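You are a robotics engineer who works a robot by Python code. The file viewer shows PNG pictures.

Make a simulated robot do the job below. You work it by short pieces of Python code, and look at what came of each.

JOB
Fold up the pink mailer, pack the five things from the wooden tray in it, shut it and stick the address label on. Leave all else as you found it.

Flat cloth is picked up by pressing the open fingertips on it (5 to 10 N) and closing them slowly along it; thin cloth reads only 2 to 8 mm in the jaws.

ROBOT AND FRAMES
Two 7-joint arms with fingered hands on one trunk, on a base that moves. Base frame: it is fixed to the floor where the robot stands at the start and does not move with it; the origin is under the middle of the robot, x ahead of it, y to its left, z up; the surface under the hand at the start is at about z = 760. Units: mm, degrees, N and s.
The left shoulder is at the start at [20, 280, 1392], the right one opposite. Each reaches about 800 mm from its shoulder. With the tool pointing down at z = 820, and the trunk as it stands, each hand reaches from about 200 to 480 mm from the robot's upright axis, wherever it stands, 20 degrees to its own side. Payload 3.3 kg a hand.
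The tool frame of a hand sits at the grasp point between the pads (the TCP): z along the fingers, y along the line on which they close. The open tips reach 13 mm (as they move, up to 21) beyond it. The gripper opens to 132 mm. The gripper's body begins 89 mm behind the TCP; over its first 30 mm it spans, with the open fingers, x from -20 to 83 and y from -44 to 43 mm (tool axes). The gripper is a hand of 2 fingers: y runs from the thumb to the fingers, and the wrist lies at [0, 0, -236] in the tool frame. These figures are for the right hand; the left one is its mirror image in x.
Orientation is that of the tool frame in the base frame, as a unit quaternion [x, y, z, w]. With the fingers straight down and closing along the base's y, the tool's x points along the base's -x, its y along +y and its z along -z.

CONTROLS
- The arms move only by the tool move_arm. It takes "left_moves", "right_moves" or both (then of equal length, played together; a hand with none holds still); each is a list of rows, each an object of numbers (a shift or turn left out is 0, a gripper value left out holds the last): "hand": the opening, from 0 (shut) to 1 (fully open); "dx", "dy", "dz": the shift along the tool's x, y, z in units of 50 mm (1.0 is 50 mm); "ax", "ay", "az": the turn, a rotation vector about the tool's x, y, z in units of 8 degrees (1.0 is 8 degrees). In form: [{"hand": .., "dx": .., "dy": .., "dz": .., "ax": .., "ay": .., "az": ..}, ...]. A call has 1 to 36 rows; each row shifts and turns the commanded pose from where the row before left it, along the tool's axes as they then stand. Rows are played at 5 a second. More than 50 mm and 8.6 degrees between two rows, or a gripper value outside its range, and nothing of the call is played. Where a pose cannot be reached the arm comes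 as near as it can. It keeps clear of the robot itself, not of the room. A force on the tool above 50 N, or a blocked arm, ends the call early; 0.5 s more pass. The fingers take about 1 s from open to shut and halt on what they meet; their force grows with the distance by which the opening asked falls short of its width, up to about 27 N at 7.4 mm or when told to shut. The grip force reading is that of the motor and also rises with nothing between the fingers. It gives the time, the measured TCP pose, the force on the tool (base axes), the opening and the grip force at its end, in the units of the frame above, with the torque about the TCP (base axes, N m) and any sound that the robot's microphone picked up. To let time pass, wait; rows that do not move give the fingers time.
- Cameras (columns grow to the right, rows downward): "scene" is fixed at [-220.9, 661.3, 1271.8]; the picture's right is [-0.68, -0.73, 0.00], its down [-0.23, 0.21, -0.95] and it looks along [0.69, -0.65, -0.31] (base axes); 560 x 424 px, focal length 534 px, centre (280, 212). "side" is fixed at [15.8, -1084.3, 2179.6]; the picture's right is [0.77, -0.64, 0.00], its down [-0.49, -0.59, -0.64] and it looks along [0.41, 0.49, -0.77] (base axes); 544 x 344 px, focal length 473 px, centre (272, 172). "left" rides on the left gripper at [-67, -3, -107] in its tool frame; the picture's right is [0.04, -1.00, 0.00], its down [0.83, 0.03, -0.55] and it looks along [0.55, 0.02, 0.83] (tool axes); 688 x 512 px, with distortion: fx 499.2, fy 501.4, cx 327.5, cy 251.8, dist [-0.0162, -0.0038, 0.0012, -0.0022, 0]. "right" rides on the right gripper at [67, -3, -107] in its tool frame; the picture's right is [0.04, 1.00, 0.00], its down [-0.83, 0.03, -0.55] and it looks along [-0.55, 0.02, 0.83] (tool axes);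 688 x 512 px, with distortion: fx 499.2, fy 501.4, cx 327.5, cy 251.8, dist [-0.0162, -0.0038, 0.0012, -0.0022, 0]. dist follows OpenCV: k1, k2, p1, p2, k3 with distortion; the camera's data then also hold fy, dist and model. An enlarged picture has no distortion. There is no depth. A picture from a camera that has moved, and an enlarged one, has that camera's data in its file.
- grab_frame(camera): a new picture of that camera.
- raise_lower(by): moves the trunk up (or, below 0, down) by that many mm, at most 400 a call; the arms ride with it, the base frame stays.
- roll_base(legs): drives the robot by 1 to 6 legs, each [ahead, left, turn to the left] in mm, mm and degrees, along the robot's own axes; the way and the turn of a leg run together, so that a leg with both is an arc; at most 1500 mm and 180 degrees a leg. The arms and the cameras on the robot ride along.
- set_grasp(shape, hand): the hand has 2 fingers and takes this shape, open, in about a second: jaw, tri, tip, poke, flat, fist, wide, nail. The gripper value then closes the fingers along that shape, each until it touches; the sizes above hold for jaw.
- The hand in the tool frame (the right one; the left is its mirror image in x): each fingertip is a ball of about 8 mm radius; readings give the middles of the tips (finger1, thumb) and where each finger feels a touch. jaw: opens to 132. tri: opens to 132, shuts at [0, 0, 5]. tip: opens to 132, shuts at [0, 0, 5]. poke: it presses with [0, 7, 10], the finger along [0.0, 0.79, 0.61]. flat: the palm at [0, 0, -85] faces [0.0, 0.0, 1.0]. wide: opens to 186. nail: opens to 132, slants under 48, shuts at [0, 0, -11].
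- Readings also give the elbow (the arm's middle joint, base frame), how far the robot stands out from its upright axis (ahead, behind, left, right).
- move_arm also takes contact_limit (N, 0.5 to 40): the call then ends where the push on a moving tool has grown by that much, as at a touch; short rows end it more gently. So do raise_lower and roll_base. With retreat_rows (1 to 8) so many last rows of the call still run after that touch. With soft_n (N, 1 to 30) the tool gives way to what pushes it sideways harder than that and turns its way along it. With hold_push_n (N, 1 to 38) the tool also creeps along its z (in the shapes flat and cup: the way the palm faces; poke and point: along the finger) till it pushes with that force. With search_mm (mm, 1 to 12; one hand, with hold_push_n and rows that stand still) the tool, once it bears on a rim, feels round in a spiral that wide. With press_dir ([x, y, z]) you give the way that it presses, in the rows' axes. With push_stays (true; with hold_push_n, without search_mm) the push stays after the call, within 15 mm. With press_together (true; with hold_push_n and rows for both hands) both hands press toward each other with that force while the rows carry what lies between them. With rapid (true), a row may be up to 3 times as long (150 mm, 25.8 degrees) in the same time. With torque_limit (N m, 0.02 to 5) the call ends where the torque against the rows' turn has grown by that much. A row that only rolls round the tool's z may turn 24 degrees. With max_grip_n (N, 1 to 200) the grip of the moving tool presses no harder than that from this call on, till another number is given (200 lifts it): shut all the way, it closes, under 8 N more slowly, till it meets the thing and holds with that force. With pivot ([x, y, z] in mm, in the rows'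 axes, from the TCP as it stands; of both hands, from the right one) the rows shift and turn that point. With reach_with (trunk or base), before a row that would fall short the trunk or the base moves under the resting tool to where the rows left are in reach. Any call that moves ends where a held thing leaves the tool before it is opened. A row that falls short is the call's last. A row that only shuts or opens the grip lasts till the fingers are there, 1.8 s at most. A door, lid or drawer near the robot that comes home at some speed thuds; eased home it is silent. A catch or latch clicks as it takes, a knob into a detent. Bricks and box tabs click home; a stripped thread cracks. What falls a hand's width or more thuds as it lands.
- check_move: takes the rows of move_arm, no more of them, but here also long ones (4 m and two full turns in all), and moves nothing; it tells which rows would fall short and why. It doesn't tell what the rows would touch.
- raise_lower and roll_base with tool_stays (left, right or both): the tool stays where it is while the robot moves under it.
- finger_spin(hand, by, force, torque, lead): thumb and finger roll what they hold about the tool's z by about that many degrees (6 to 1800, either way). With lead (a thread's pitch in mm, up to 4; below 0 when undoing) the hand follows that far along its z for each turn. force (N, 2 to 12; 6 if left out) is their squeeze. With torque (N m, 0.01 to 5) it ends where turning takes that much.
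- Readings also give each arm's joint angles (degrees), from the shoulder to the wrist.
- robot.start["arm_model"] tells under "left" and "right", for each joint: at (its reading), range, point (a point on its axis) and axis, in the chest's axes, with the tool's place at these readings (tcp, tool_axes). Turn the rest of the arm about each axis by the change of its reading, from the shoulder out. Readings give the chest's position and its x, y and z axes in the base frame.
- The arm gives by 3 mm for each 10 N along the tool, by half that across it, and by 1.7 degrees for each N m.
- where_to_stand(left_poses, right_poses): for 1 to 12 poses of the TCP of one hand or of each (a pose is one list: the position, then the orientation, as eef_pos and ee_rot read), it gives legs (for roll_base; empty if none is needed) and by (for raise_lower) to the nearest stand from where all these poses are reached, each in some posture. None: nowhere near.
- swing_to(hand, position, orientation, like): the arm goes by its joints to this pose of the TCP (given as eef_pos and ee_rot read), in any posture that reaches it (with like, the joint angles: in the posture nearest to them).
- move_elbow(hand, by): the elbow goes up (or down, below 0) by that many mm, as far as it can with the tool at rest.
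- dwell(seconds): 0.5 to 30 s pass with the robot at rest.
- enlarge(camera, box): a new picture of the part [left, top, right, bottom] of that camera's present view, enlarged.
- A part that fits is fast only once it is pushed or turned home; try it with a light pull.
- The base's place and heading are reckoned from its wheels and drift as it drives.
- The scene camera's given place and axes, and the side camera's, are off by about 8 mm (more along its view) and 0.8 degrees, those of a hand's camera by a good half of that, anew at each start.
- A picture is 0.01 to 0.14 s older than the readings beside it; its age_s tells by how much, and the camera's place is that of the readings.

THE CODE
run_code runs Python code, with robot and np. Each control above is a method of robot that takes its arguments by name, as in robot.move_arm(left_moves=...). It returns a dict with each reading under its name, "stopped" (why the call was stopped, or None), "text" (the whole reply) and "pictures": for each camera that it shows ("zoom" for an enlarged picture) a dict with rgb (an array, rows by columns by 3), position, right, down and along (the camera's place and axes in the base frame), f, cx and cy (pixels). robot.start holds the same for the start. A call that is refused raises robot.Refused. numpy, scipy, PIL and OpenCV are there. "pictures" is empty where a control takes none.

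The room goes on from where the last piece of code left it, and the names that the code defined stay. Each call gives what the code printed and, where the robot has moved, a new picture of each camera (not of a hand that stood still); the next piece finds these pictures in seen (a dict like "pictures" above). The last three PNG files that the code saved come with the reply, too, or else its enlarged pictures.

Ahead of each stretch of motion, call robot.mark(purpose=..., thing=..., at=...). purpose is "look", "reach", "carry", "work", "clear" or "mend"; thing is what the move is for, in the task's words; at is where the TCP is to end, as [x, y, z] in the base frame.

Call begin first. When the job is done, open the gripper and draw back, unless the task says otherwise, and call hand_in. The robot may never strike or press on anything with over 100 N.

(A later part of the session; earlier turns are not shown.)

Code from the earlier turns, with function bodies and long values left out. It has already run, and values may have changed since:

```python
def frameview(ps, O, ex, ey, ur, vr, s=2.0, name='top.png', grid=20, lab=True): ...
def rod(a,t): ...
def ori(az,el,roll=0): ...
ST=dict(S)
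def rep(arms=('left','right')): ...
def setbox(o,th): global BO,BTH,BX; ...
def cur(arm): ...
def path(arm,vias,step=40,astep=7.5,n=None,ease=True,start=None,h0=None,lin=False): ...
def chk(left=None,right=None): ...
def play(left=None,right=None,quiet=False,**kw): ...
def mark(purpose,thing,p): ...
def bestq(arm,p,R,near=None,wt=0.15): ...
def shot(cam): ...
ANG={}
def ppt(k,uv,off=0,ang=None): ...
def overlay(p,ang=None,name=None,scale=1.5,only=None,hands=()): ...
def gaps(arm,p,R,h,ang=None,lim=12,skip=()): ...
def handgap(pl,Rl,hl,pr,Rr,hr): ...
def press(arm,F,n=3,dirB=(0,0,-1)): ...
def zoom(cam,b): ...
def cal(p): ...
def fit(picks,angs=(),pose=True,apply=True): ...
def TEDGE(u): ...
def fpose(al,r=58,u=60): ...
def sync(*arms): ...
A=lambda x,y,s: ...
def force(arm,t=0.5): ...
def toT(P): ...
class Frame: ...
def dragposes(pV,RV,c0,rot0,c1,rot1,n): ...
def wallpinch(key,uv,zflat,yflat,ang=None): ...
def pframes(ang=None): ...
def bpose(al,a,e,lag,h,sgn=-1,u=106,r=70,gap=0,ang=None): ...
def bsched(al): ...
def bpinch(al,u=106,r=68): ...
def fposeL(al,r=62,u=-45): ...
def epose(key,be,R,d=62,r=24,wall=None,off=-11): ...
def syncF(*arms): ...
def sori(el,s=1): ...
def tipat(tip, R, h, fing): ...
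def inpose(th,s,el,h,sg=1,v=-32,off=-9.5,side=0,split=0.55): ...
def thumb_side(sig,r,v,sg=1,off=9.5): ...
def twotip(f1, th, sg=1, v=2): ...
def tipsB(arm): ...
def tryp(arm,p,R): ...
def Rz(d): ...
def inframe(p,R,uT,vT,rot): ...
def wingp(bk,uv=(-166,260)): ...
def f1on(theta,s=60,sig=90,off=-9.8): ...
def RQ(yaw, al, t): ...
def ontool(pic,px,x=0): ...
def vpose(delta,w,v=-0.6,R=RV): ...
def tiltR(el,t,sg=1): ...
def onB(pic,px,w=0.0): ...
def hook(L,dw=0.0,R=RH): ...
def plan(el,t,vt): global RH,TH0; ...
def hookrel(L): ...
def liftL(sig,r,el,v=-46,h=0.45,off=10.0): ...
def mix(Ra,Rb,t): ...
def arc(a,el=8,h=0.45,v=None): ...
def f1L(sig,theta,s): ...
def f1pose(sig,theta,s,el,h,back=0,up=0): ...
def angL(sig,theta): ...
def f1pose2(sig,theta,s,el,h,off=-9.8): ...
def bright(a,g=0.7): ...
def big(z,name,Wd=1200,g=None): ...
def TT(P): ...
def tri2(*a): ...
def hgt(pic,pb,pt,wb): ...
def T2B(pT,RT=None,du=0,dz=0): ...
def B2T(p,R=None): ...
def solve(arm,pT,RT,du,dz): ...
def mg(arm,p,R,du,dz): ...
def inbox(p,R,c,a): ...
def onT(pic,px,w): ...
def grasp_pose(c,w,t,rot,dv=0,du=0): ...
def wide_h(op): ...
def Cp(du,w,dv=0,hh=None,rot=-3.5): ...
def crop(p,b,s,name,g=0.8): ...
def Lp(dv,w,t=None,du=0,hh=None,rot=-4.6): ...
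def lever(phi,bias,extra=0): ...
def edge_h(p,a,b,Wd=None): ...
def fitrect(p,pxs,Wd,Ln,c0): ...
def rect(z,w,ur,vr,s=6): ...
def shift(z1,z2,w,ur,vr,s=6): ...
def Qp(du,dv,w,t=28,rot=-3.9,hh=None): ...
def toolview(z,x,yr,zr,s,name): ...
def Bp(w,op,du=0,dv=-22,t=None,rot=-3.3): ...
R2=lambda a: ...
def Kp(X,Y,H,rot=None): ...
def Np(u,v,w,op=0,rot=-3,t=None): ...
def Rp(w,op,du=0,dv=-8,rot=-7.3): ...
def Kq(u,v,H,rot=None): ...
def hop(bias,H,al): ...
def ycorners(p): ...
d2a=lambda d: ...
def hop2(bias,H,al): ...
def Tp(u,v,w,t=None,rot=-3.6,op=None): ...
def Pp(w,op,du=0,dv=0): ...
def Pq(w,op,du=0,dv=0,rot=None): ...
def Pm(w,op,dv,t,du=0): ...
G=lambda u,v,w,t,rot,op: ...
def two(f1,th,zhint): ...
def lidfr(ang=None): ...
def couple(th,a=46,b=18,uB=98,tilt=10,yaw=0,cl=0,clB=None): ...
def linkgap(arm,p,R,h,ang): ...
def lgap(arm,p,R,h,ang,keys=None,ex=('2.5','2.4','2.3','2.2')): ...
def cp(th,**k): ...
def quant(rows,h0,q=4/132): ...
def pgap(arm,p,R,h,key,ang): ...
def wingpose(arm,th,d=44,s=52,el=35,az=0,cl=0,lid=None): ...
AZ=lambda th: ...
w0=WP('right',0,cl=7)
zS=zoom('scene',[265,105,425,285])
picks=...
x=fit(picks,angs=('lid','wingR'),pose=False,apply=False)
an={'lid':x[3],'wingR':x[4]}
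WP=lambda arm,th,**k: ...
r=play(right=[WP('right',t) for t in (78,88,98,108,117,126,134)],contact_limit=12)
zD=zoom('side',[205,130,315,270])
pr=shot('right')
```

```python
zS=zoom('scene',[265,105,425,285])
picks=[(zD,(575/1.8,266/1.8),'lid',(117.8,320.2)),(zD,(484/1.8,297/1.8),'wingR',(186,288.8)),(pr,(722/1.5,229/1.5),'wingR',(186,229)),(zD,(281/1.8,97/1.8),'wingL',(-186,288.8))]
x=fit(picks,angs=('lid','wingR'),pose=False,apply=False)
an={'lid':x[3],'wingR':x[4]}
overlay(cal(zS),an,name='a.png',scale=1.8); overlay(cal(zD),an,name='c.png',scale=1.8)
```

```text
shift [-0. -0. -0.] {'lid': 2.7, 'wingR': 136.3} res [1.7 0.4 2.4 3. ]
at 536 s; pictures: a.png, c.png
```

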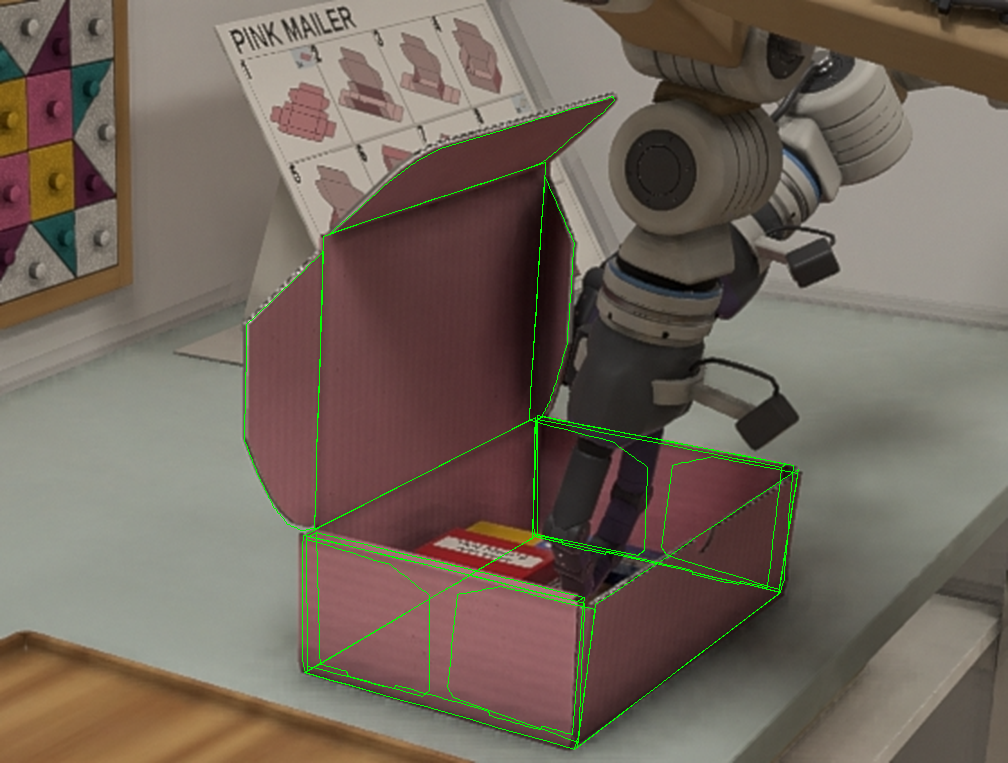

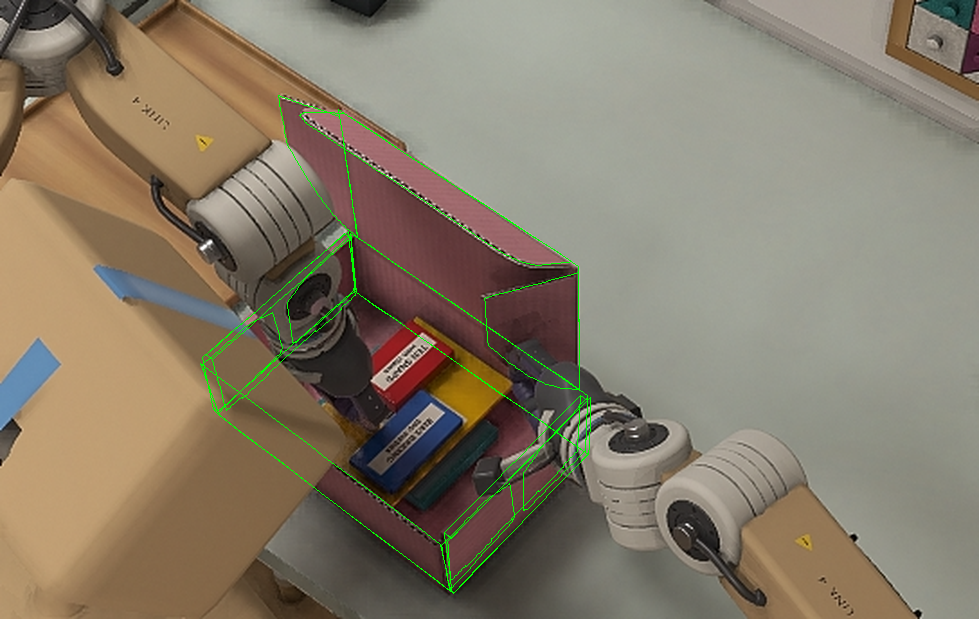

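```python
mark('work','pink mailer, right wing',WP('right',141)[0])
r=play(right=[WP('right',141)]*2)
bk=[WP('right',132,cl=1),WP('right',118,cl=2),WP('right',102,cl=4),WP('right',88,cl=8),WP('right',76,cl=13)]
mark('clear','pink mailer, right wing',bk[-1][0])
r=play(right=bk); rep(['left','right'])
zD=zoom('side',[205,130,315,270]); zS=zoom('scene',[265,105,425,285]); pr=shot('right')
an={'lid':2.7,'wingR':85}
overlay(cal(pr),an,name='a.png',scale=1.5); overlay(cal(zD),an,name='c.png',scale=1.8)
```

```text
right joints allow a turn about the tool's z of: [90.0, -290.0]
right joints allow a turn about the tool's z of: [110.0, -260.0]
left t 539.2 box [-22.8 -28.9  45.6] cmd-meas [-0.4 -0.   0.1] ang 0.1 F [-0.8 -1.  25.6] w 0.0 g 26.9 q [ 110   15 -114  116  -68   -6   96]
right t 539.2 box [160.3  45.7 117.4] cmd-meas [-0.4 -1.2  3.8] ang 0.2 F [ 0.2  0.4 -0.7] w 0.0 g 26.8 q [ 78  39 -79  99 -43  12  67]
at 539 s; pictures: scene, right, side, a.png, c.png
```

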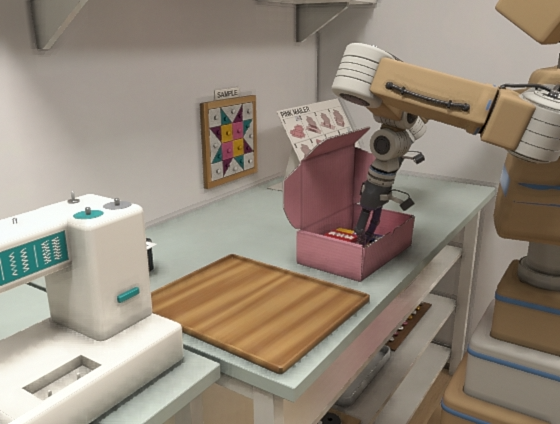

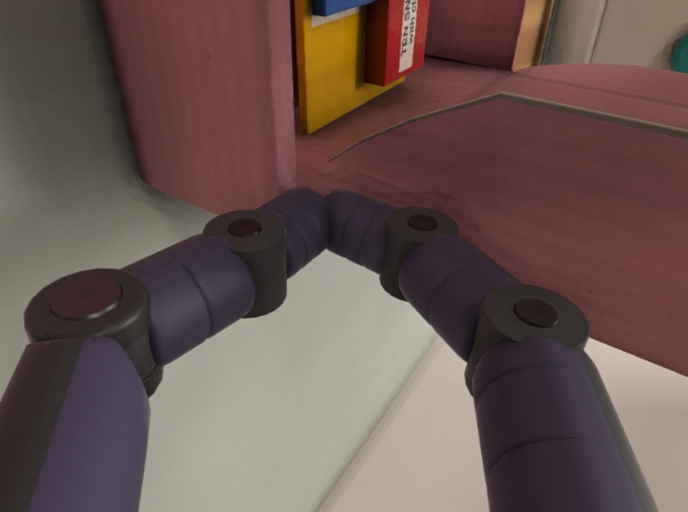

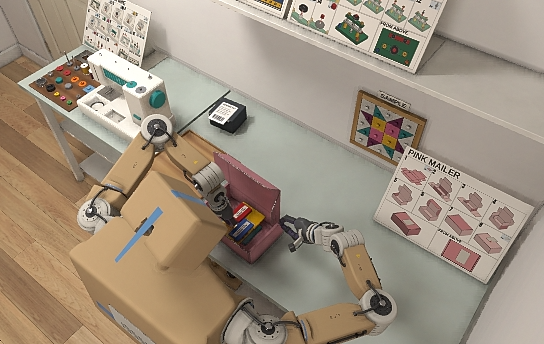

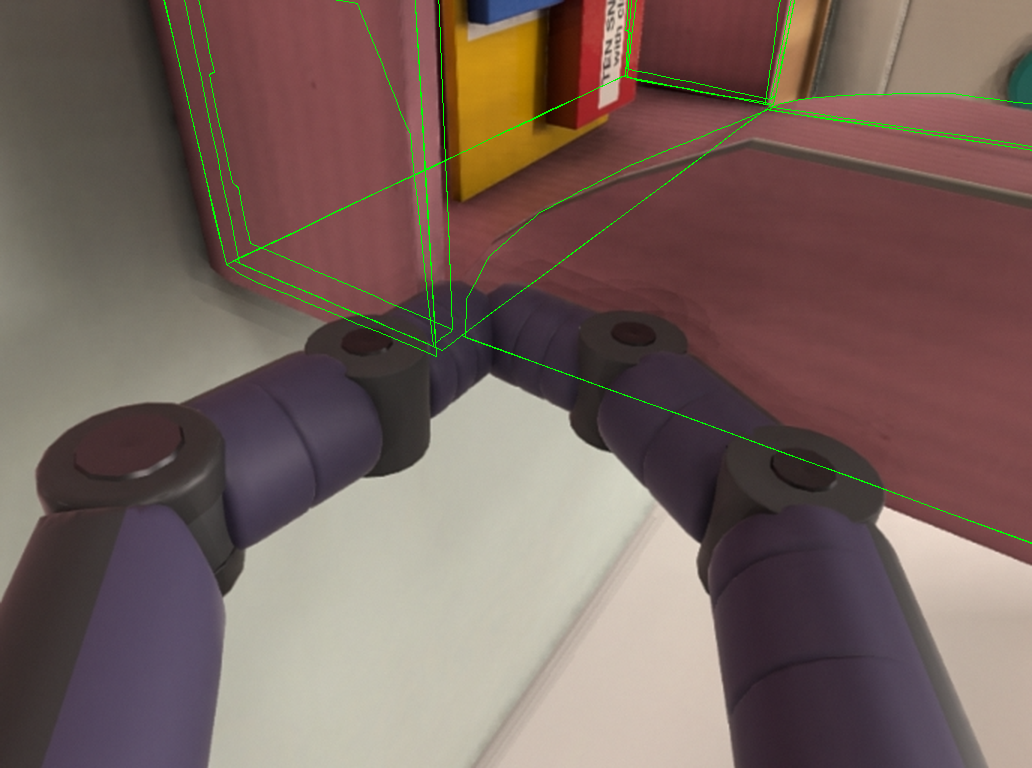

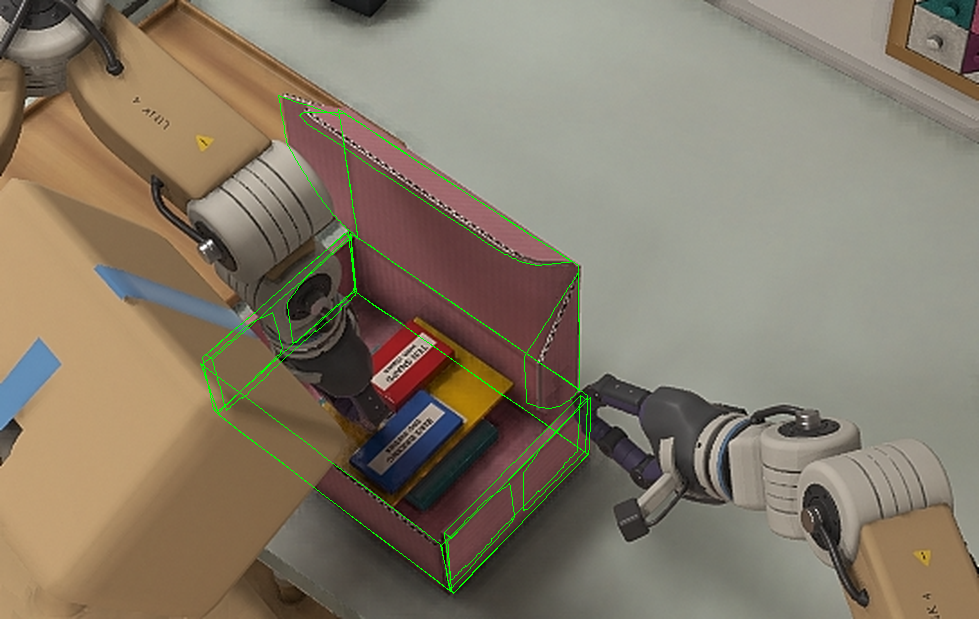

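```python
picks=[(zD,(579/1.8,265/1.8),'lid',(117.8,320.2)),(zD,(539/1.8,361/1.8),'wingR',(186,288.8)),(pr,(751/1.5,142/1.5),'wingR',(186,229)),(zD,(283/1.8,96/1.8),'wingL',(-186,288.8))]
x=fit(picks,angs=('lid','wingR'),pose=False,apply=False)
an={'lid':x[3],'wingR':x[4]}
z=zoom('side',[255,195,290,230]); big(z,'a.png',1200,1.4)
z2=zoom('right',[230,40,560,260]); big(z2,'b.png',1200,1.6)
z3=zoom('scene',[275,195,325,245]); big(z3,'c.png',1200,1.4)
print(pgap('right',*cur('right'),0,'wingR',an))
```

```text
shift [ 0.  0. -0.] {'lid': 1.8, 'wingR': 75.1} res [0.4 0.6 0.7 3.2]
(13.257988915944638, 'f2.5')
at 539 s; pictures: a.png, b.png, c.png
```

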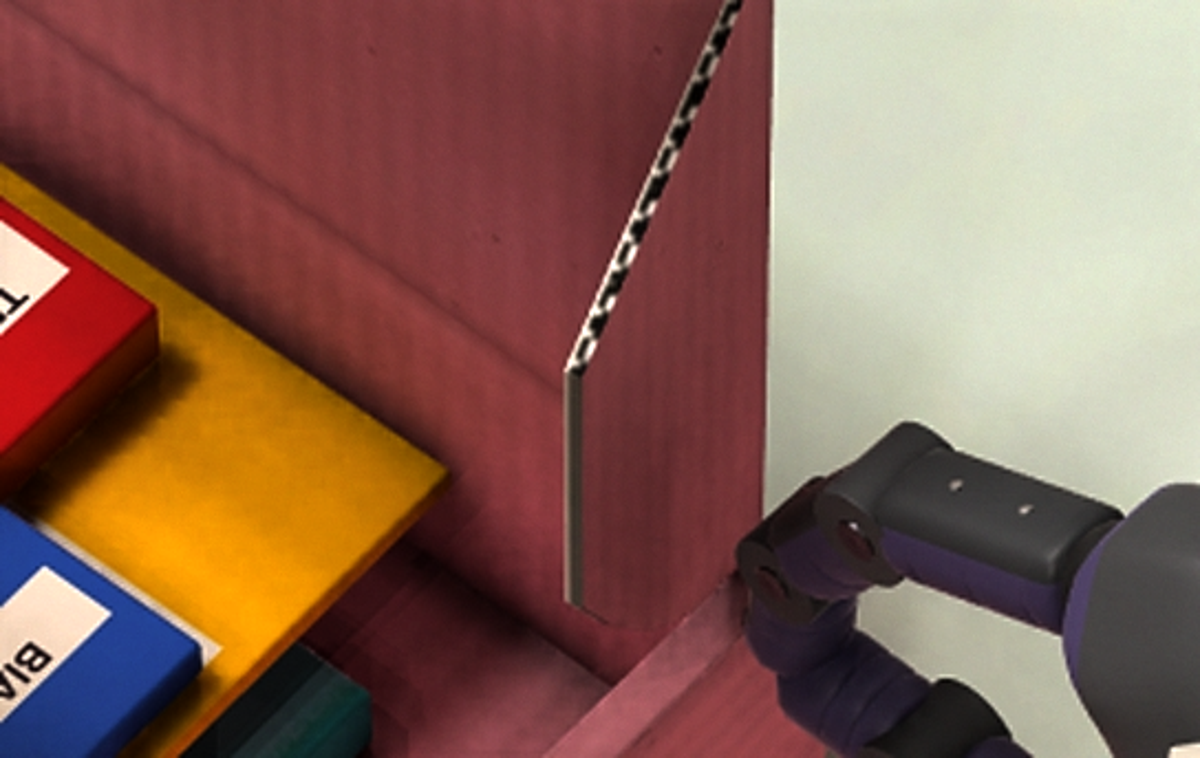

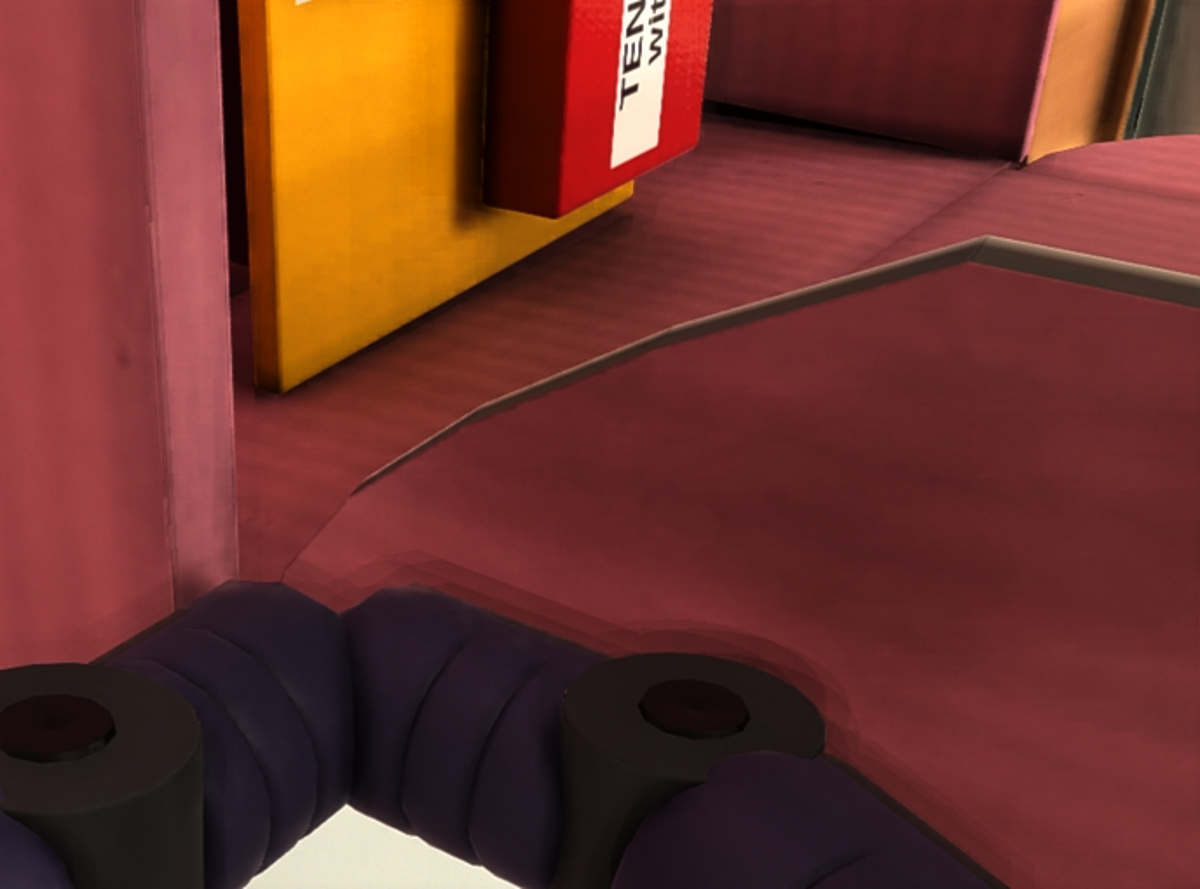

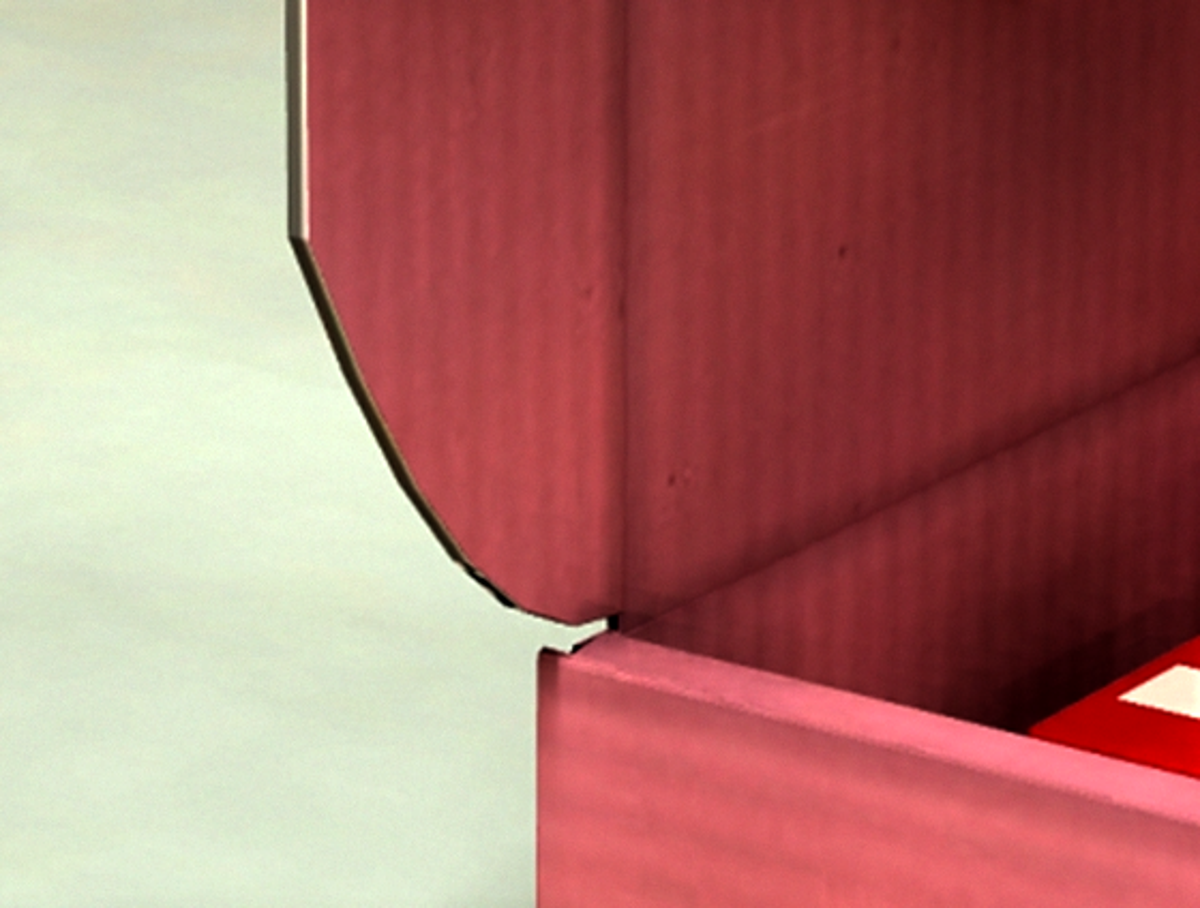

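```python
ANG['lid']=1.8; ANG['wingR']=75
print(ppt('stripR',(207.3,0),-0.9),ppt('stripR',(214.2,0),-0.9))
RA=ori(90,45,0); hA=82/132
pA=np.array([126.5,8,87.2])-4.5*RA[:,2]
p0,R0=cur('right')
via=[(np.array([168,32,122.]),mix(R0,RA,0.4),35/132),(np.array([156,14,110.]),mix(R0,RA,0.85),hA),(pA+[8,0,8],RA,hA)]
rowsA=path('right',via,step=20,astep=8.3,ease=False)
for r_ in rowsA: print(r_[0].round(0),round(r_[2]*132),gaps('right',*r_,lim=16),handgap(*cur('left'),0,*r_)[0])
print(gaps('right',pA,RA,hA,{'wingR':87},lim=16))
for ph,tk in ((20,104),(40,104),(64,104),(80,95),(90,90)): print(ph,gaps('right',pA,RA,hA,{'wingR':88,'lid':ph,'tuck':tk},lim=16,skip=('sideR','stripR','inR','beR','feR')))
chk(right=rowsA+[(pA,RA,hA)]); print(bestq('right',pA,RA))
```

```text
[128.5   0.   78.7] [121.6   0.   78.7]
[163.  42. 122.] 8 {'wingR': (14.1, 'f2.5')} 142.7
[166.  39. 122.] 16 {'wingR': (14.6, 'f2.5')} 144.0
[167.  36. 122.] 24 {'wingR': (14.8, 'f2.5')} 144.9
[168.  33. 122.] 32 {'wingR': (14.8, 'f2.5')} 145.8
[168.  30. 122.] 41 {'wingR': (14.5, 'f2.5')} 146.2
[167.  27. 120.] 50 {'wingR': (14.0, 'f2.5')} 142.5
[164.  23. 118.] 60 {'wingR': (13.4, 'f2.5')} 137.5
[161.  19. 115.] 69 {'wingR': (12.8, 'f2.5')} 131.3
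[158.  15. 111.] 79 {'wingR': (12.4, 'f2.5')} 124.0
[151.  12. 106.] 82 {'wingR': (9.3, 'f2.5')} 113.3
[138.   8.  98.] 82 {'feR': (12.7, 't2.5'), 'beR': (13.8, 'f2.5'), 'wingR': (-0.0, 'f2.5'), 'sideR': (8.7, 'f2.5'), 'stripR': (8.7, 'f2.5'), 'inR': (11.9, 'f2.5')} 96.0
{'feR': (3.0, 't2.5'), 'beR': (4.3, 'f2.5'), 'wingR': (-2.2, 'f2.5'), 'sideR': (0.0, 'f2.5'), 'stripR': (-0.3, 'f2.5'), 'inR': (0.8, 'f2.5')}
20 {'lid': (13.0, 'f2.4'), 'wingR': (-1.7, 'f2.5')}
40 {'lid': (6.7, 'f2.4'), 'wingR': (-1.4, 'f2.5')}
64 {'lid': (-0.3, 'f2.5'), 'wingR': (-2.6, 't2.5')}
80 {'lid': (0.1, 'f2.5'), 'wingR': (-1.5, 't2.5')}
90 {'lid': (1.5, 't2.5'), 'wingR': (1.5, 't2.5')}
right_moves 12 every row is in reach
right fingertips at the last pose, as now bent (base frame): [[550.0, -408.0, 846.0], [540.0, -410.0, 847.0]]
(array([ 72.,  27., -68.,  98., -62.,   0., 156.]), 16, array([518., -88., 268.]))
at 539 s; pictures: scene, side
```

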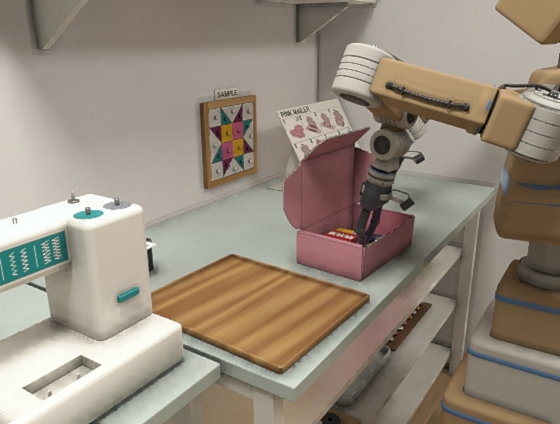

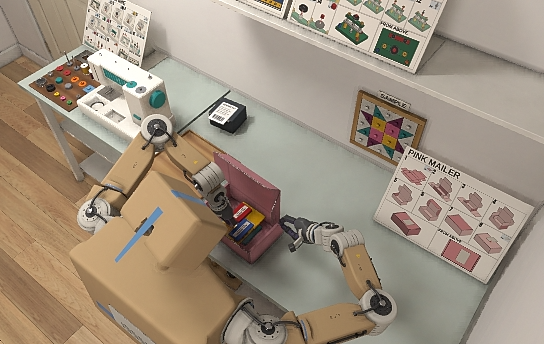

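```python
pA=np.array([127.5,8,87.2])-4.5*RA[:,2]
rowsA[-1]=(pA+[5,0,9],RA,hA)
mark('reach','pink mailer, right wall',pA)
r=play(right=rowsA+[(pA+[3,0,8],RA,hA)]); rep(['right']); print(tipsB('right'))
pr=shot('right'); overlay(cal(pr),{'wingR':80},name='a.png',scale=1.6)
frameview([cal(pr)],BO+[0,0,78.7],BX[:,0],BX[:,1],(70,190),(-90,100),5,'b.png',10)
```

```text
right joints allow a turn about the tool's z of: [20.0, -360.0]
right t 541.9 box [135.    9.1  96.6] cmd-meas [-1.3 -1.1  1.8] ang 0.3 F [1.6 0.1 0.7] w 79.8 g 0.1 q [ 75  29 -71 100 -60   2 159]
[array([131.6,  58.5,  93. ]), array([131.4, -41.3,  93.9])]
at 542 s; pictures: scene, right, side, a.png, b.png
```

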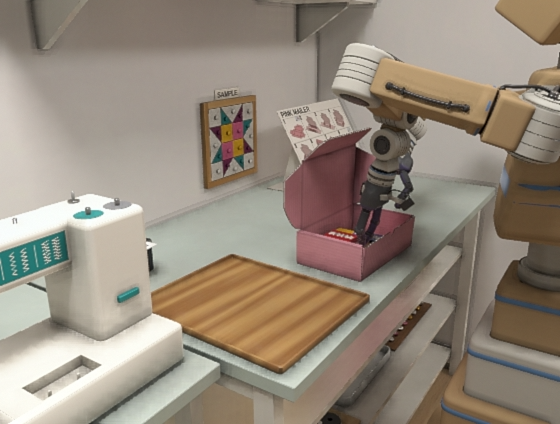

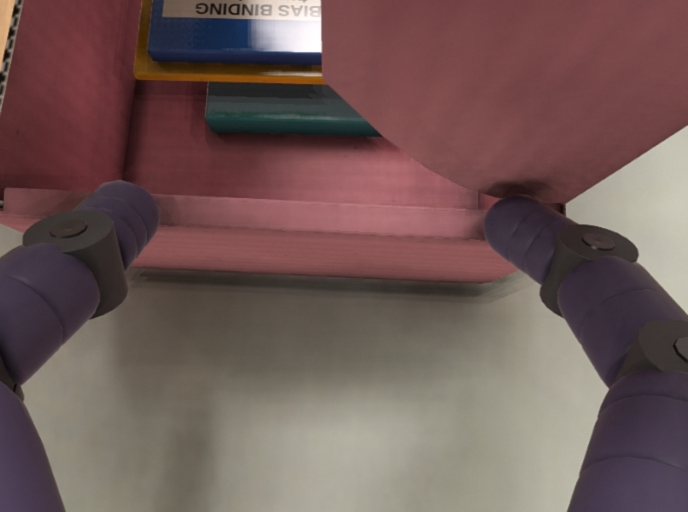

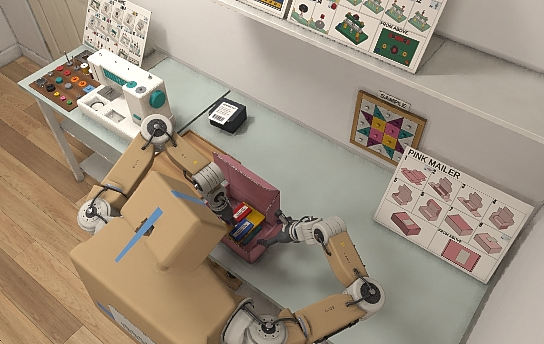

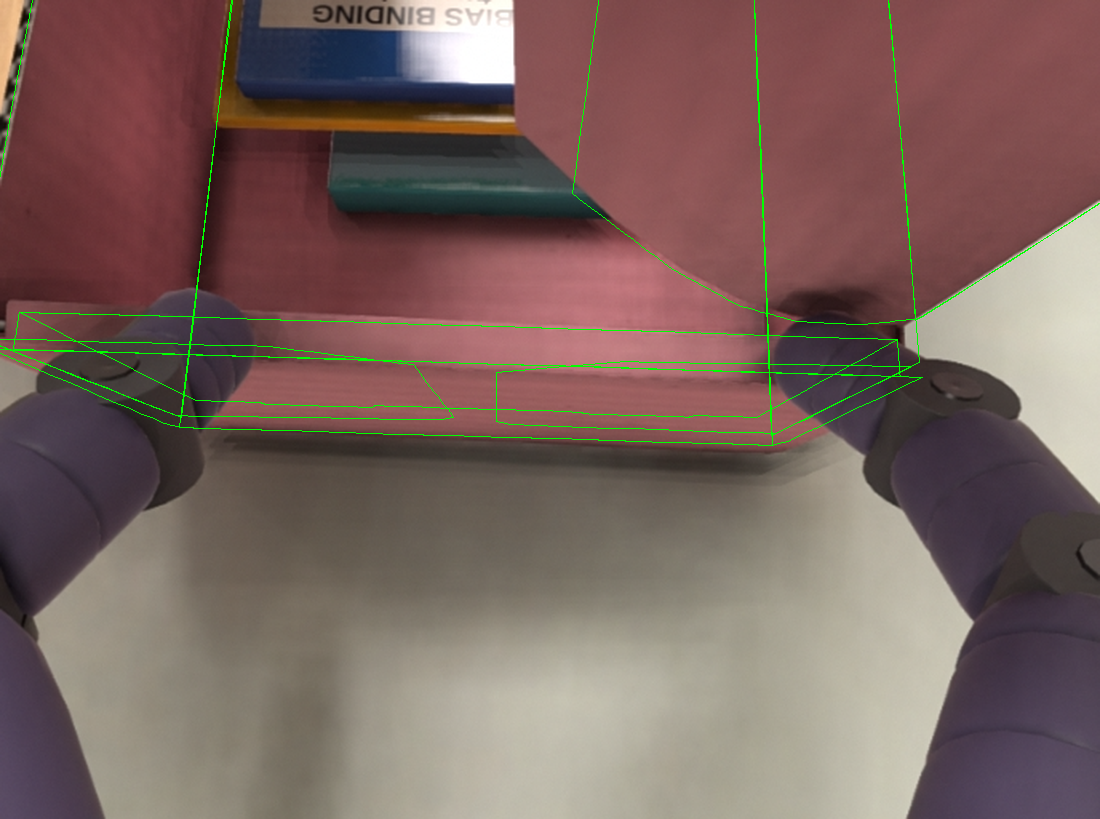

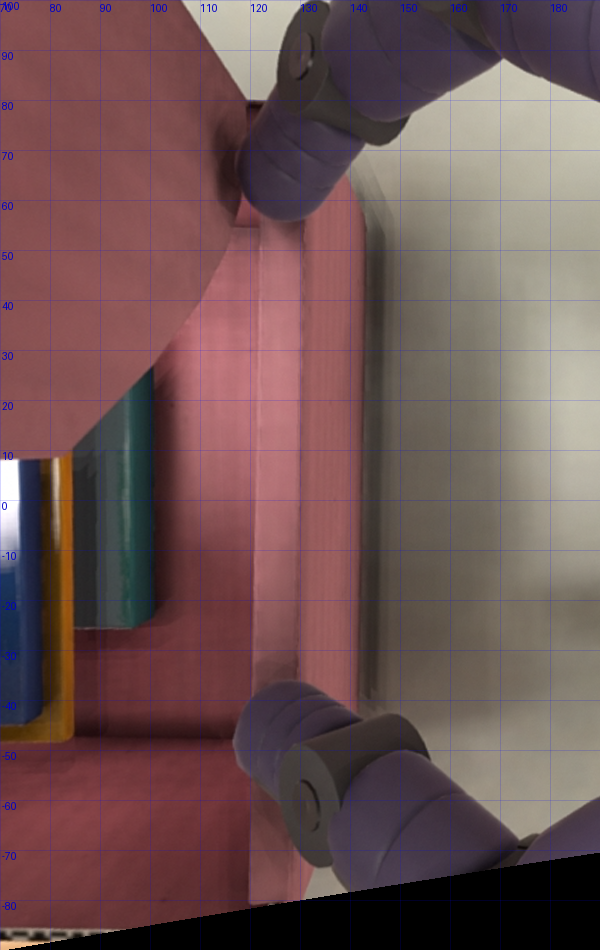

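```python
p0,R0=cur('right')
mark('work','pink mailer, right wall',pA)
r=play(right=[(p0+[-2.6,0,-2],R0,hA),(p0+[-3.2,0,-6],R0,hA),(p0+[-3.2,0,-10],R0,hA)],contact_limit=5); print(r['stopped']); rep(['right']); print(tipsB('right'))
r=press('right',22,4); rep(['left','right']); print(tipsB('right'), ST.get('right_touch'), ST['right_moment'])
pr=shot('right'); frameview([cal(pr)],BO+[0,0,78.7],BX[:,0],BX[:,1],(70,190),(-90,100),5,'b.png',10)
```

```text
STOPPED: stopped in row 3 (right hand): the force on the tool changed by as much as was asked; the commanded pose now lies on the row's line, as far along as the tool got
right joints allow a turn about the tool's z of: [20.0, -360.0]|stopped in row 3 (right hand): the force on the tool changed by as much as was asked; the commanded pose now lies on the row's line, as far along as the tool got
stopped in row 3 (right hand): the force on the tool changed by as much as was asked; the commanded pose now lies on the row's line, as far along as the tool got
right t 543.1 box [129.7   9.5  92.6] cmd-meas [0. 0. 0.] ang 0.0 F [3.5 0.  0.9] w 82.4 g 0.1 q [ 74  28 -71 100 -60   1 158]
[array([126.4,  59. ,  89.4]), array([125.9, -40.8,  89.5])]
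right joints allow a turn about the tool's z of: [20.0, -350.0]
left t 544.4 box [-22.8 -28.8  45.6] cmd-meas [-0.4 -0.1  0.1] ang 0.1 F [-1.4  0.1 24.3] w 0.0 g 27.0 q [ 110   15 -114  116  -67   -6   96]
right t 544.4 box [130.5  10.6  91.7] cmd-meas [0. 0. 0.] ang 0.0 F [ 4.8 -2.1 22.6] w 80.6 g 0.1 q [ 74  29 -71  99 -59   1 157]
[array([127.1,  58.6,  88.5]), array([126.5, -40.8,  87.6])] [[-2.9, 50.4, 13.4], [-4.9, -55.6, 13.1]] [0.08, 0.05, 0.0]
at 544 s; pictures: scene, right, side, b.png
```

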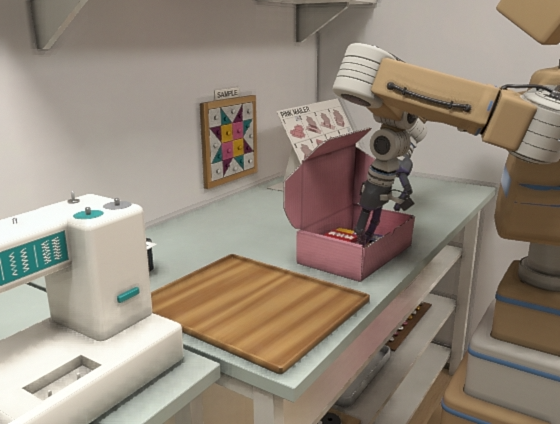

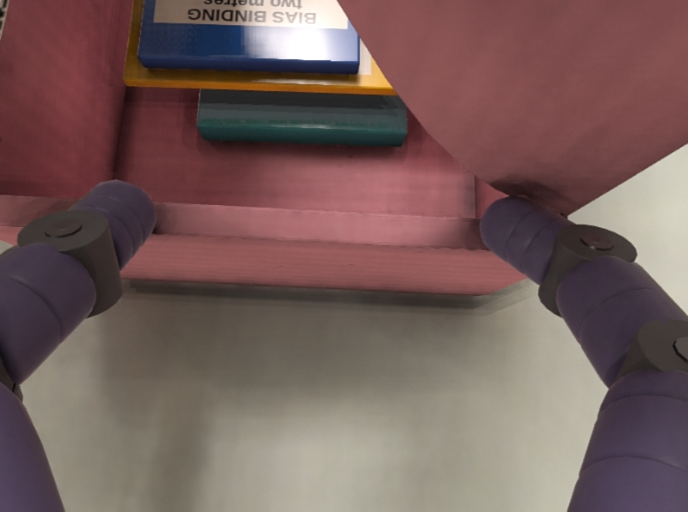

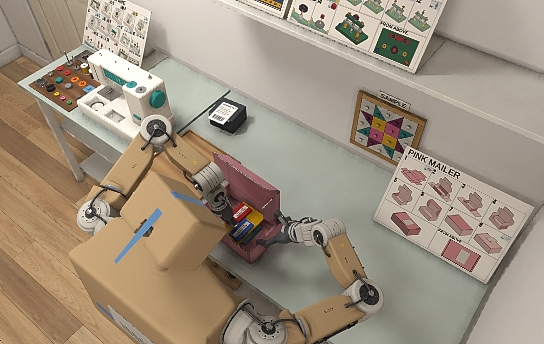

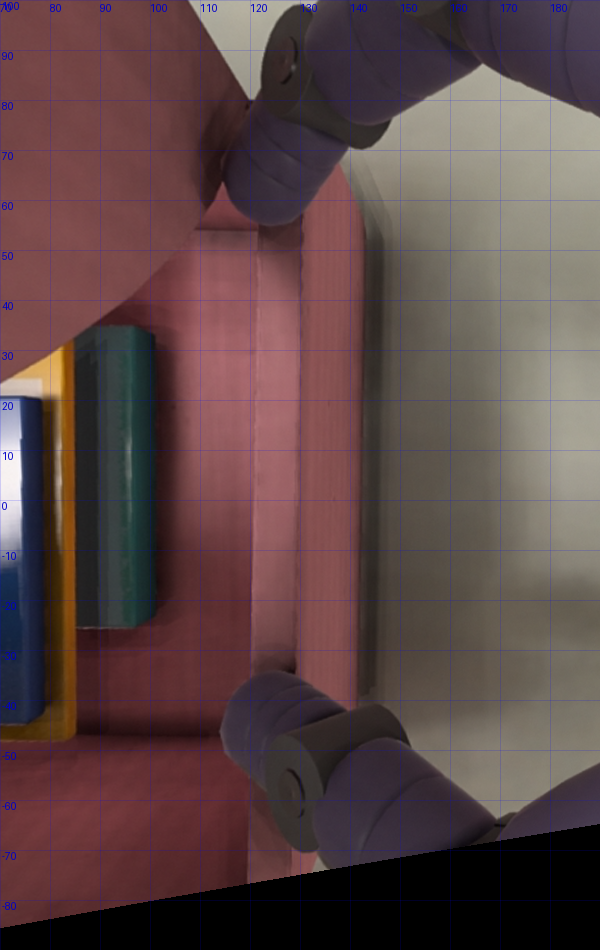

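```python
p0,R0=cur('right'); tm=np.mean(tipsB('right'),axis=0); loc=R0.T@(tm-p0)
def rollA(deg):
    R=rod(np.array([0,1.,0]),np.radians(deg))@R0
    return (tm+[8.3*np.radians(deg),0,0]-R@loc,R,hA)
rows=[rollA(d) for d in (5,10,15)]
print(rows[-1][0],rows[-1][1][:,2]); chk(right=rows)
mark('work','pink mailer, right wall',rows[-1][0])
r=play(right=rows+[rows[-1]],hold_push_n=22,press_dir=[float(x) for x in rows[1][1].T@np.array([0,0,-1.])],push_stays=True)
print(r['stopped']); rep(['left','right']); print(tipsB('right'), ST.get('right_touch'), ST['right_moment'])
pr=shot('right'); frameview([cal(pr)],BO+[0,0,78.7],BX[:,0],BX[:,1],(70,190),(-90,100),5,'b.png',10)
```

```text
[133.46746865  10.56182728  90.62445137] [-0.87353759  0.00358284 -0.48674352]
right_moves 3 every row is in reach
right fingertips at the last pose, as now bent (base frame): [[593.0, -402.0, 840.0], [496.0, -421.0, 840.0]]
right joints allow a turn about the tool's z of: [30.0, -340.0]
None
left t 545.7 box [-22.8 -28.8  45.6] cmd-meas [-0.4 -0.1  0.1] ang 0.2 F [-0.3 -2.1 25.3] w 0.0 g 27.1 q [ 110   15 -114  116  -67   -6   96]
right t 545.7 box [133.8  10.1  90. ] cmd-meas [0. 0. 0.] ang 0.0 F [ 2.8  0.2 14.1] w 80.7 g 5.7 q [ 62  35 -67 100 -46   8 146]
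[array([130. ,  58.1,  87.8]), array([129.4, -36.9,  87.6])] [[-3.1, 49.7, 13.0], [-4.3, -54.0, 12.9]] [0.09, 0.02, -0.04]
at 546 s; pictures: scene, right, side, b.png
```

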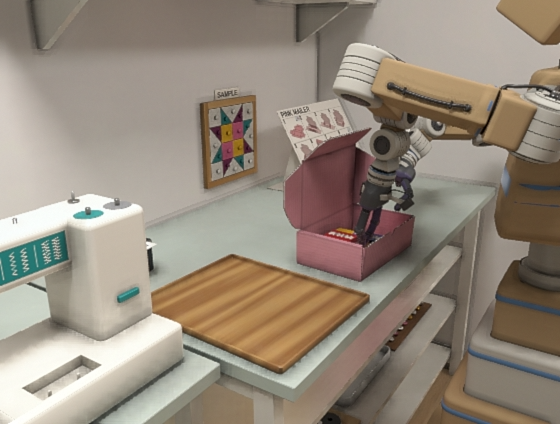

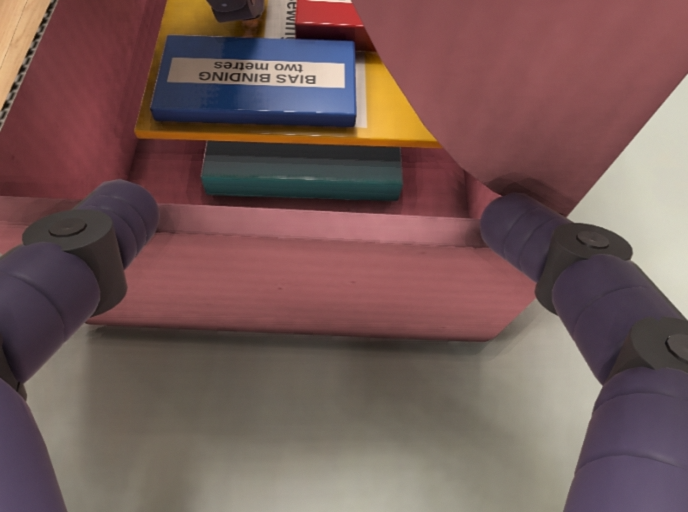

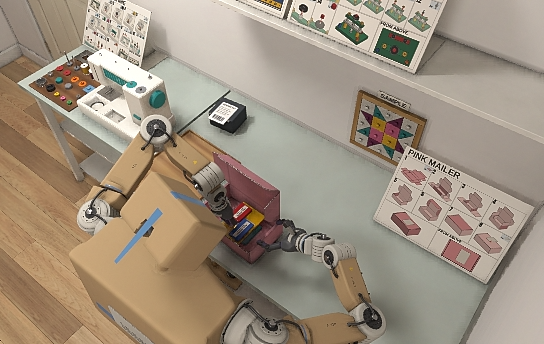

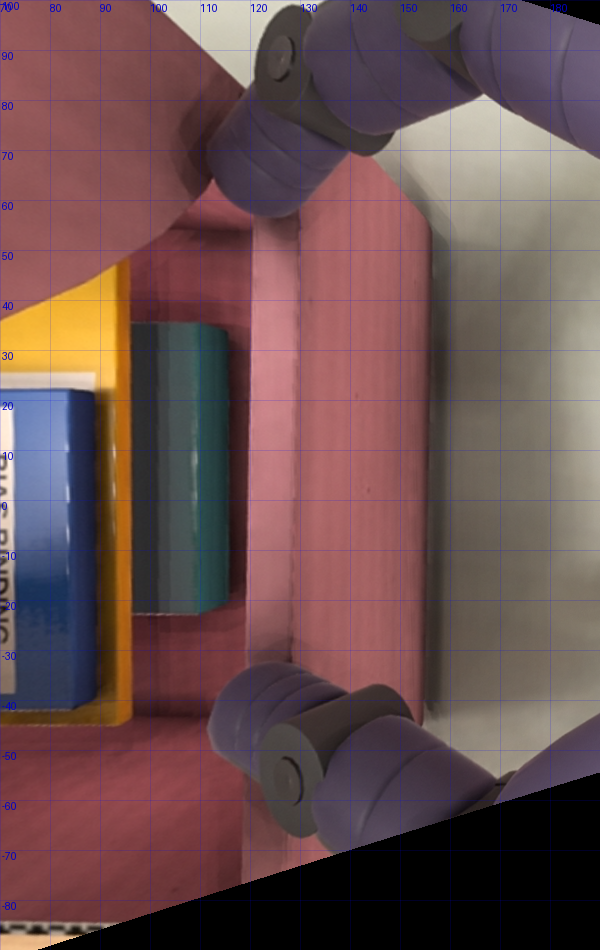

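```python
ANG['wingR']=90
AZ=lambda th: np.interp(th,[0,50,145,170],[24,5,-28,-38])
WP=lambda arm,th,**k: wingpose(arm,th,d=49,s=38,az=AZ(th),**k)
for th in (0,15,45,95,145,165):
    p,R,h=WP('left',th); q=bestq('left',p,R); print(th,p.round(0),pgap('left',p,R,0,'wingL',{'wingL':th})[1],gaps('left',p,R,h,{'wingL':th},lim=30),q[0],q[1],q[2])
sync('left'); p0,R0=cur('left'); w0=WP('left',0,cl=8)
via=[(p0+[-2,0,25],R0,0.0),(np.array([-60,-22,112.]),mix(R0,w0[1],0.15),0.0),(np.array([-150,0,124.]),mix(R0,w0[1],0.45),0.0),(np.array([-212,50,124.]),mix(R0,w0[1],0.8),0.0),(np.array([-214,100,120.]),w0[1],0.0),(w0[0],w0[1],0.0)]
rowsL=path('left',via,step=32)
for r_ in rowsL: print(r_[0].round(0),gaps('left',*r_,lim=22))
chk(left=rowsL+[WP('left',t) for t in range(0,166,11)])
```

```text
Traceback (most recent call last):
  File "code356", line 5, in <module>
    p,R,h=WP('left',th); q=bestq('left',p,R); print(th,p.round(0),pgap('left',p,R,0,'wingL',{'wingL':th})[1],gaps('left',p,R,h,{'wingL':th},lim=30),q[0],q[1],q[2])
                                                                                                                                                    ~^^^
TypeError: 'NoneType' object is not subscriptable
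at 546 s; pictures: none, as the robot has not moved
```

```python
for el in (25,35,45,55,65):
    s=''
    for az in (10,14,18,24):
        p,R,h=wingpose('left',0,d=49,s=38,az=az,el=el,cl=6); q=bestq('left',p,R)
        s+=' | az%d %s %s'%(az,pgap('left',p,R,0,'wingL',{'wingL':0})[1],None if q is None else q[1])
    print(el,s)
for th in (15,45,95,145,165):
    p,R,h=WP('left',th); q=bestq('left',p,R); print(th,p.round(0),R[:,2].round(2),R[:,0].round(2),pgap('left',p,R,0,'wingL',{'wingL':th})[1],gaps('left',p,R,h,{'wingL':th},lim=30),q)
```

```text
25  | az10 f2.5 None | az14 f2.5 None | az18 f2.5 None | az24 f2.5 None
35  | az10 f2.5 None | az14 f2.5 None | az18 f2.5 None | az24 f2.5 None
45  | az10 f1.5 11 | az14 f1.5 None | az18 f1.5 None | az24 f1.5 None
55  | az10 f0.5 1 | az14 f0.5 3 | az18 f0.5 1 | az24 f0.5 None
65  | az10 f0.5 3 | az14 f0.5 None | az18 f0.5 4 | az24 f0.5 2
15 [-172.   82.  118.] [ 0.78 -0.26 -0.57] [ 0.31  0.95 -0.  ] f2.5 {'wingL': (-0.1, 'f2.5')} None
45 [-166.   57.  118.] [ 0.81 -0.1  -0.57] [ 0.12  0.99 -0.  ] f2.5 {'wingL': (-0.1, 'f2.5')} (array([  84.,   36., -127.,   28.,   61.,   96.,  116.]), 19, array([-302., -151.,  296.]))
95 [-132.   32.  118.] [ 0.81  0.15 -0.57] [-0.18  0.98 -0.  ] f2.5 {'beL': (27.4, 't2.5'), 'wingL': (-0.1, 'f2.5'), 'sideL': (21.1, 't2.5'), 'stripL': (21.1, 't2.5'), 'inL': (22.7, 't2.5')} (array([ 92.,  62., -99.,  87., -42.,  44.,  48.]), 42, array([-386., -235.,  345.]))
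145 [-89.  41. 118.] [ 0.72  0.38 -0.57] [-0.47  0.88 -0.  ] f2.5 {'lid': (27.6, 'f2.5'), 'beL': (24.4, 't1.3'), 'wingL': (-0.1, 'f2.5'), 'sideL': (17.6, 't1.2'), 'stripL': (17.5, 't1.3'), 'inL': (17.5, 't1.3')} (array([ 59.,  64., -57., 107., -47.,  13.,  64.]), 37, array([-391., -264.,  283.]))
165 [-77.  55. 118.] [ 0.66  0.48 -0.57] [-0.59  0.81 -0.  ] f2.5 {'lid': (13.1, 'f2.5'), 'beL': (24.8, 't0.5'), 'wingL': (-0.1, 'f2.5'), 'sideL': (17.7, 't0.5'), 'stripL': (17.4, 't0.5'), 'inL': (17.5, 't0.5')} (array([ 58.,  62., -56., 112., -44.,   1.,  72.]), 32, array([-388., -261.,  277.]))
at 546 s; pictures: none, as the robot has not moved
```

```python
for th in (0,20,40):
  print('th',th)
  for el in (20,28,35,42,50):
    s=''
    for az in (-12,-6,0,4,8):
        p,R,h=wingpose('left',th,d=49,s=38,az=az,el=el,cl=6 if th==0 else 0); q=bestq('left',p,R)
        s+=' | az%d %s %s'%(az,pgap('left',p,R,0,'wingL',{'wingL':th})[1],None if q is None else (q[1],int(q[0][3]),int(q[0][4]),int(q[0][5])))
    print(el,s)
print([ (j['range']) for j in robot.start['arm_model']['left']['joints']] if 'joints' in robot.start['arm_model']['left'] else robot.start['arm_model']['left'].keys())
```

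```text
th 0
20  | az-12 f1.1 (40, 47, -20, 75) | az-6 f1.2 (28, 35, -2, 87) | az0 f1.2 None | az4 f1.5 None | az8 f2.5 None
28  | az-12 f0.5 (40, 47, -44, 68) | az-6 f0.5 (30, 35, -37, 83) | az0 f0.5 (23, 28, -1, 92) | az4 f1.5 None | az8 f2.5 None
35  | az-12 f0.4 (37, 53, -43, 62) | az-6 f0.4 (28, 37, -50, 77) | az0 f0.5 (18, 20, 42, 94) | az4 f0.5 (19, 21, 22, 96) | az8 f1.5 None
42  | az-12 f0.3 (34, 56, -48, 56) | az-6 f0.3 (28, 42, -54, 68) | az0 f0.5 (16, 36, -43, 80) | az4 f0.5 (14, 19, 43, 95) | az8 f1.5 (14, 16, 28, 99)
50  | az-12 f0.2 (29, 58, -55, 50) | az-6 f0.2 (26, 49, -56, 60) | az0 f0.5 (16, 38, -56, 73) | az4 f0.5 (9, 36, -47, 80) | az8 f0.5 (9, 14, 48, 98)
th 20
20  | az-12 f2.5 (46, 57, -35, 69) | az-6 f2.5 (35, 50, -16, 80) | az0 f2.5 (23, 35, 1, 92) | az4 f2.5 None | az8 f2.5 None
28  | az-12 f2.5 (44, 62, -40, 61) | az-6 f2.5 (36, 47, -48, 74) | az0 f2.5 (24, 38, -37, 87) | az4 f2.5 (22, 33, 20, 93) | az8 f2.5 (12, 18, 0, 103)
35  | az-12 f1.5 (38, 66, -46, 55) | az-6 f2.5 (34, 55, -48, 66) | az0 f2.5 (23, 41, -49, 80) | az4 f2.5 (20, 26, 50, 95) | az8 f2.5 (17, 25, 34, 98)
42  | az-12 f1.5 (35, 70, -46, 51) | az-6 f1.5 (31, 58, -53, 59) | az0 f2.5 (24, 44, -58, 72) | az4 f2.5 (17, 20, 66, 97) | az8 f2.5 (15, 19, 55, 100)
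50  | az-12 f0.5 (31, 71, -53, 45) | az-6 f0.5 (29, 63, -54, 53) | az0 f1.5 (24, 51, -60, 62) | az4 f1.5 (18, 39, -66, 72) | az8 f1.5 (9, 41, -53, 78)
th 40
20  | az-12 f2.5 (50, 66, -31, 65) | az-6 f2.5 (39, 55, -31, 76) | az0 f2.5 (29, 47, -7, 86) | az4 f2.5 (21, 38, -1, 94) | az8 f2.5 (10, 21, 0, 105)
28  | az-12 f2.5 (44, 70, -36, 58) | az-6 f2.5 (38, 58, -46, 68) | az0 f2.5 (28, 45, -48, 81) | az4 f2.5 (22, 33, 48, 93) | az8 f2.5 (20, 35, 23, 94)
35  | az-12 f2.5 (41, 73, -42, 52) | az-6 f2.5 (35, 64, -45, 61) | az0 f2.5 (28, 51, -52, 73) | az4 f2.5 (20, 42, -51, 82) | az8 f2.5 (19, 29, 52, 96)
42  | az-12 f2.5 (36, 76, -48, 46) | az-6 f2.5 (33, 67, -51, 55) | az0 f2.5 (27, 55, -57, 64) | az4 f2.5 (22, 46, -60, 73) | az8 f2.5 (14, 24, 68, 97)
50  | az-12 f1.5 (32, 78, -50, 42) | az-6 f1.5 (29, 71, -52, 49) | az0 f1.5 (25, 61, -59, 56) | az4 f1.5 (22, 54, -62, 63) | az8 f1.5 (17, 45, -64, 71)
dict_keys(['at', 'range', 'point', 'axis', 'slides', 'tcp', 'tool_axes'])
at 546 s; pictures: none, as the robot has not moved
```

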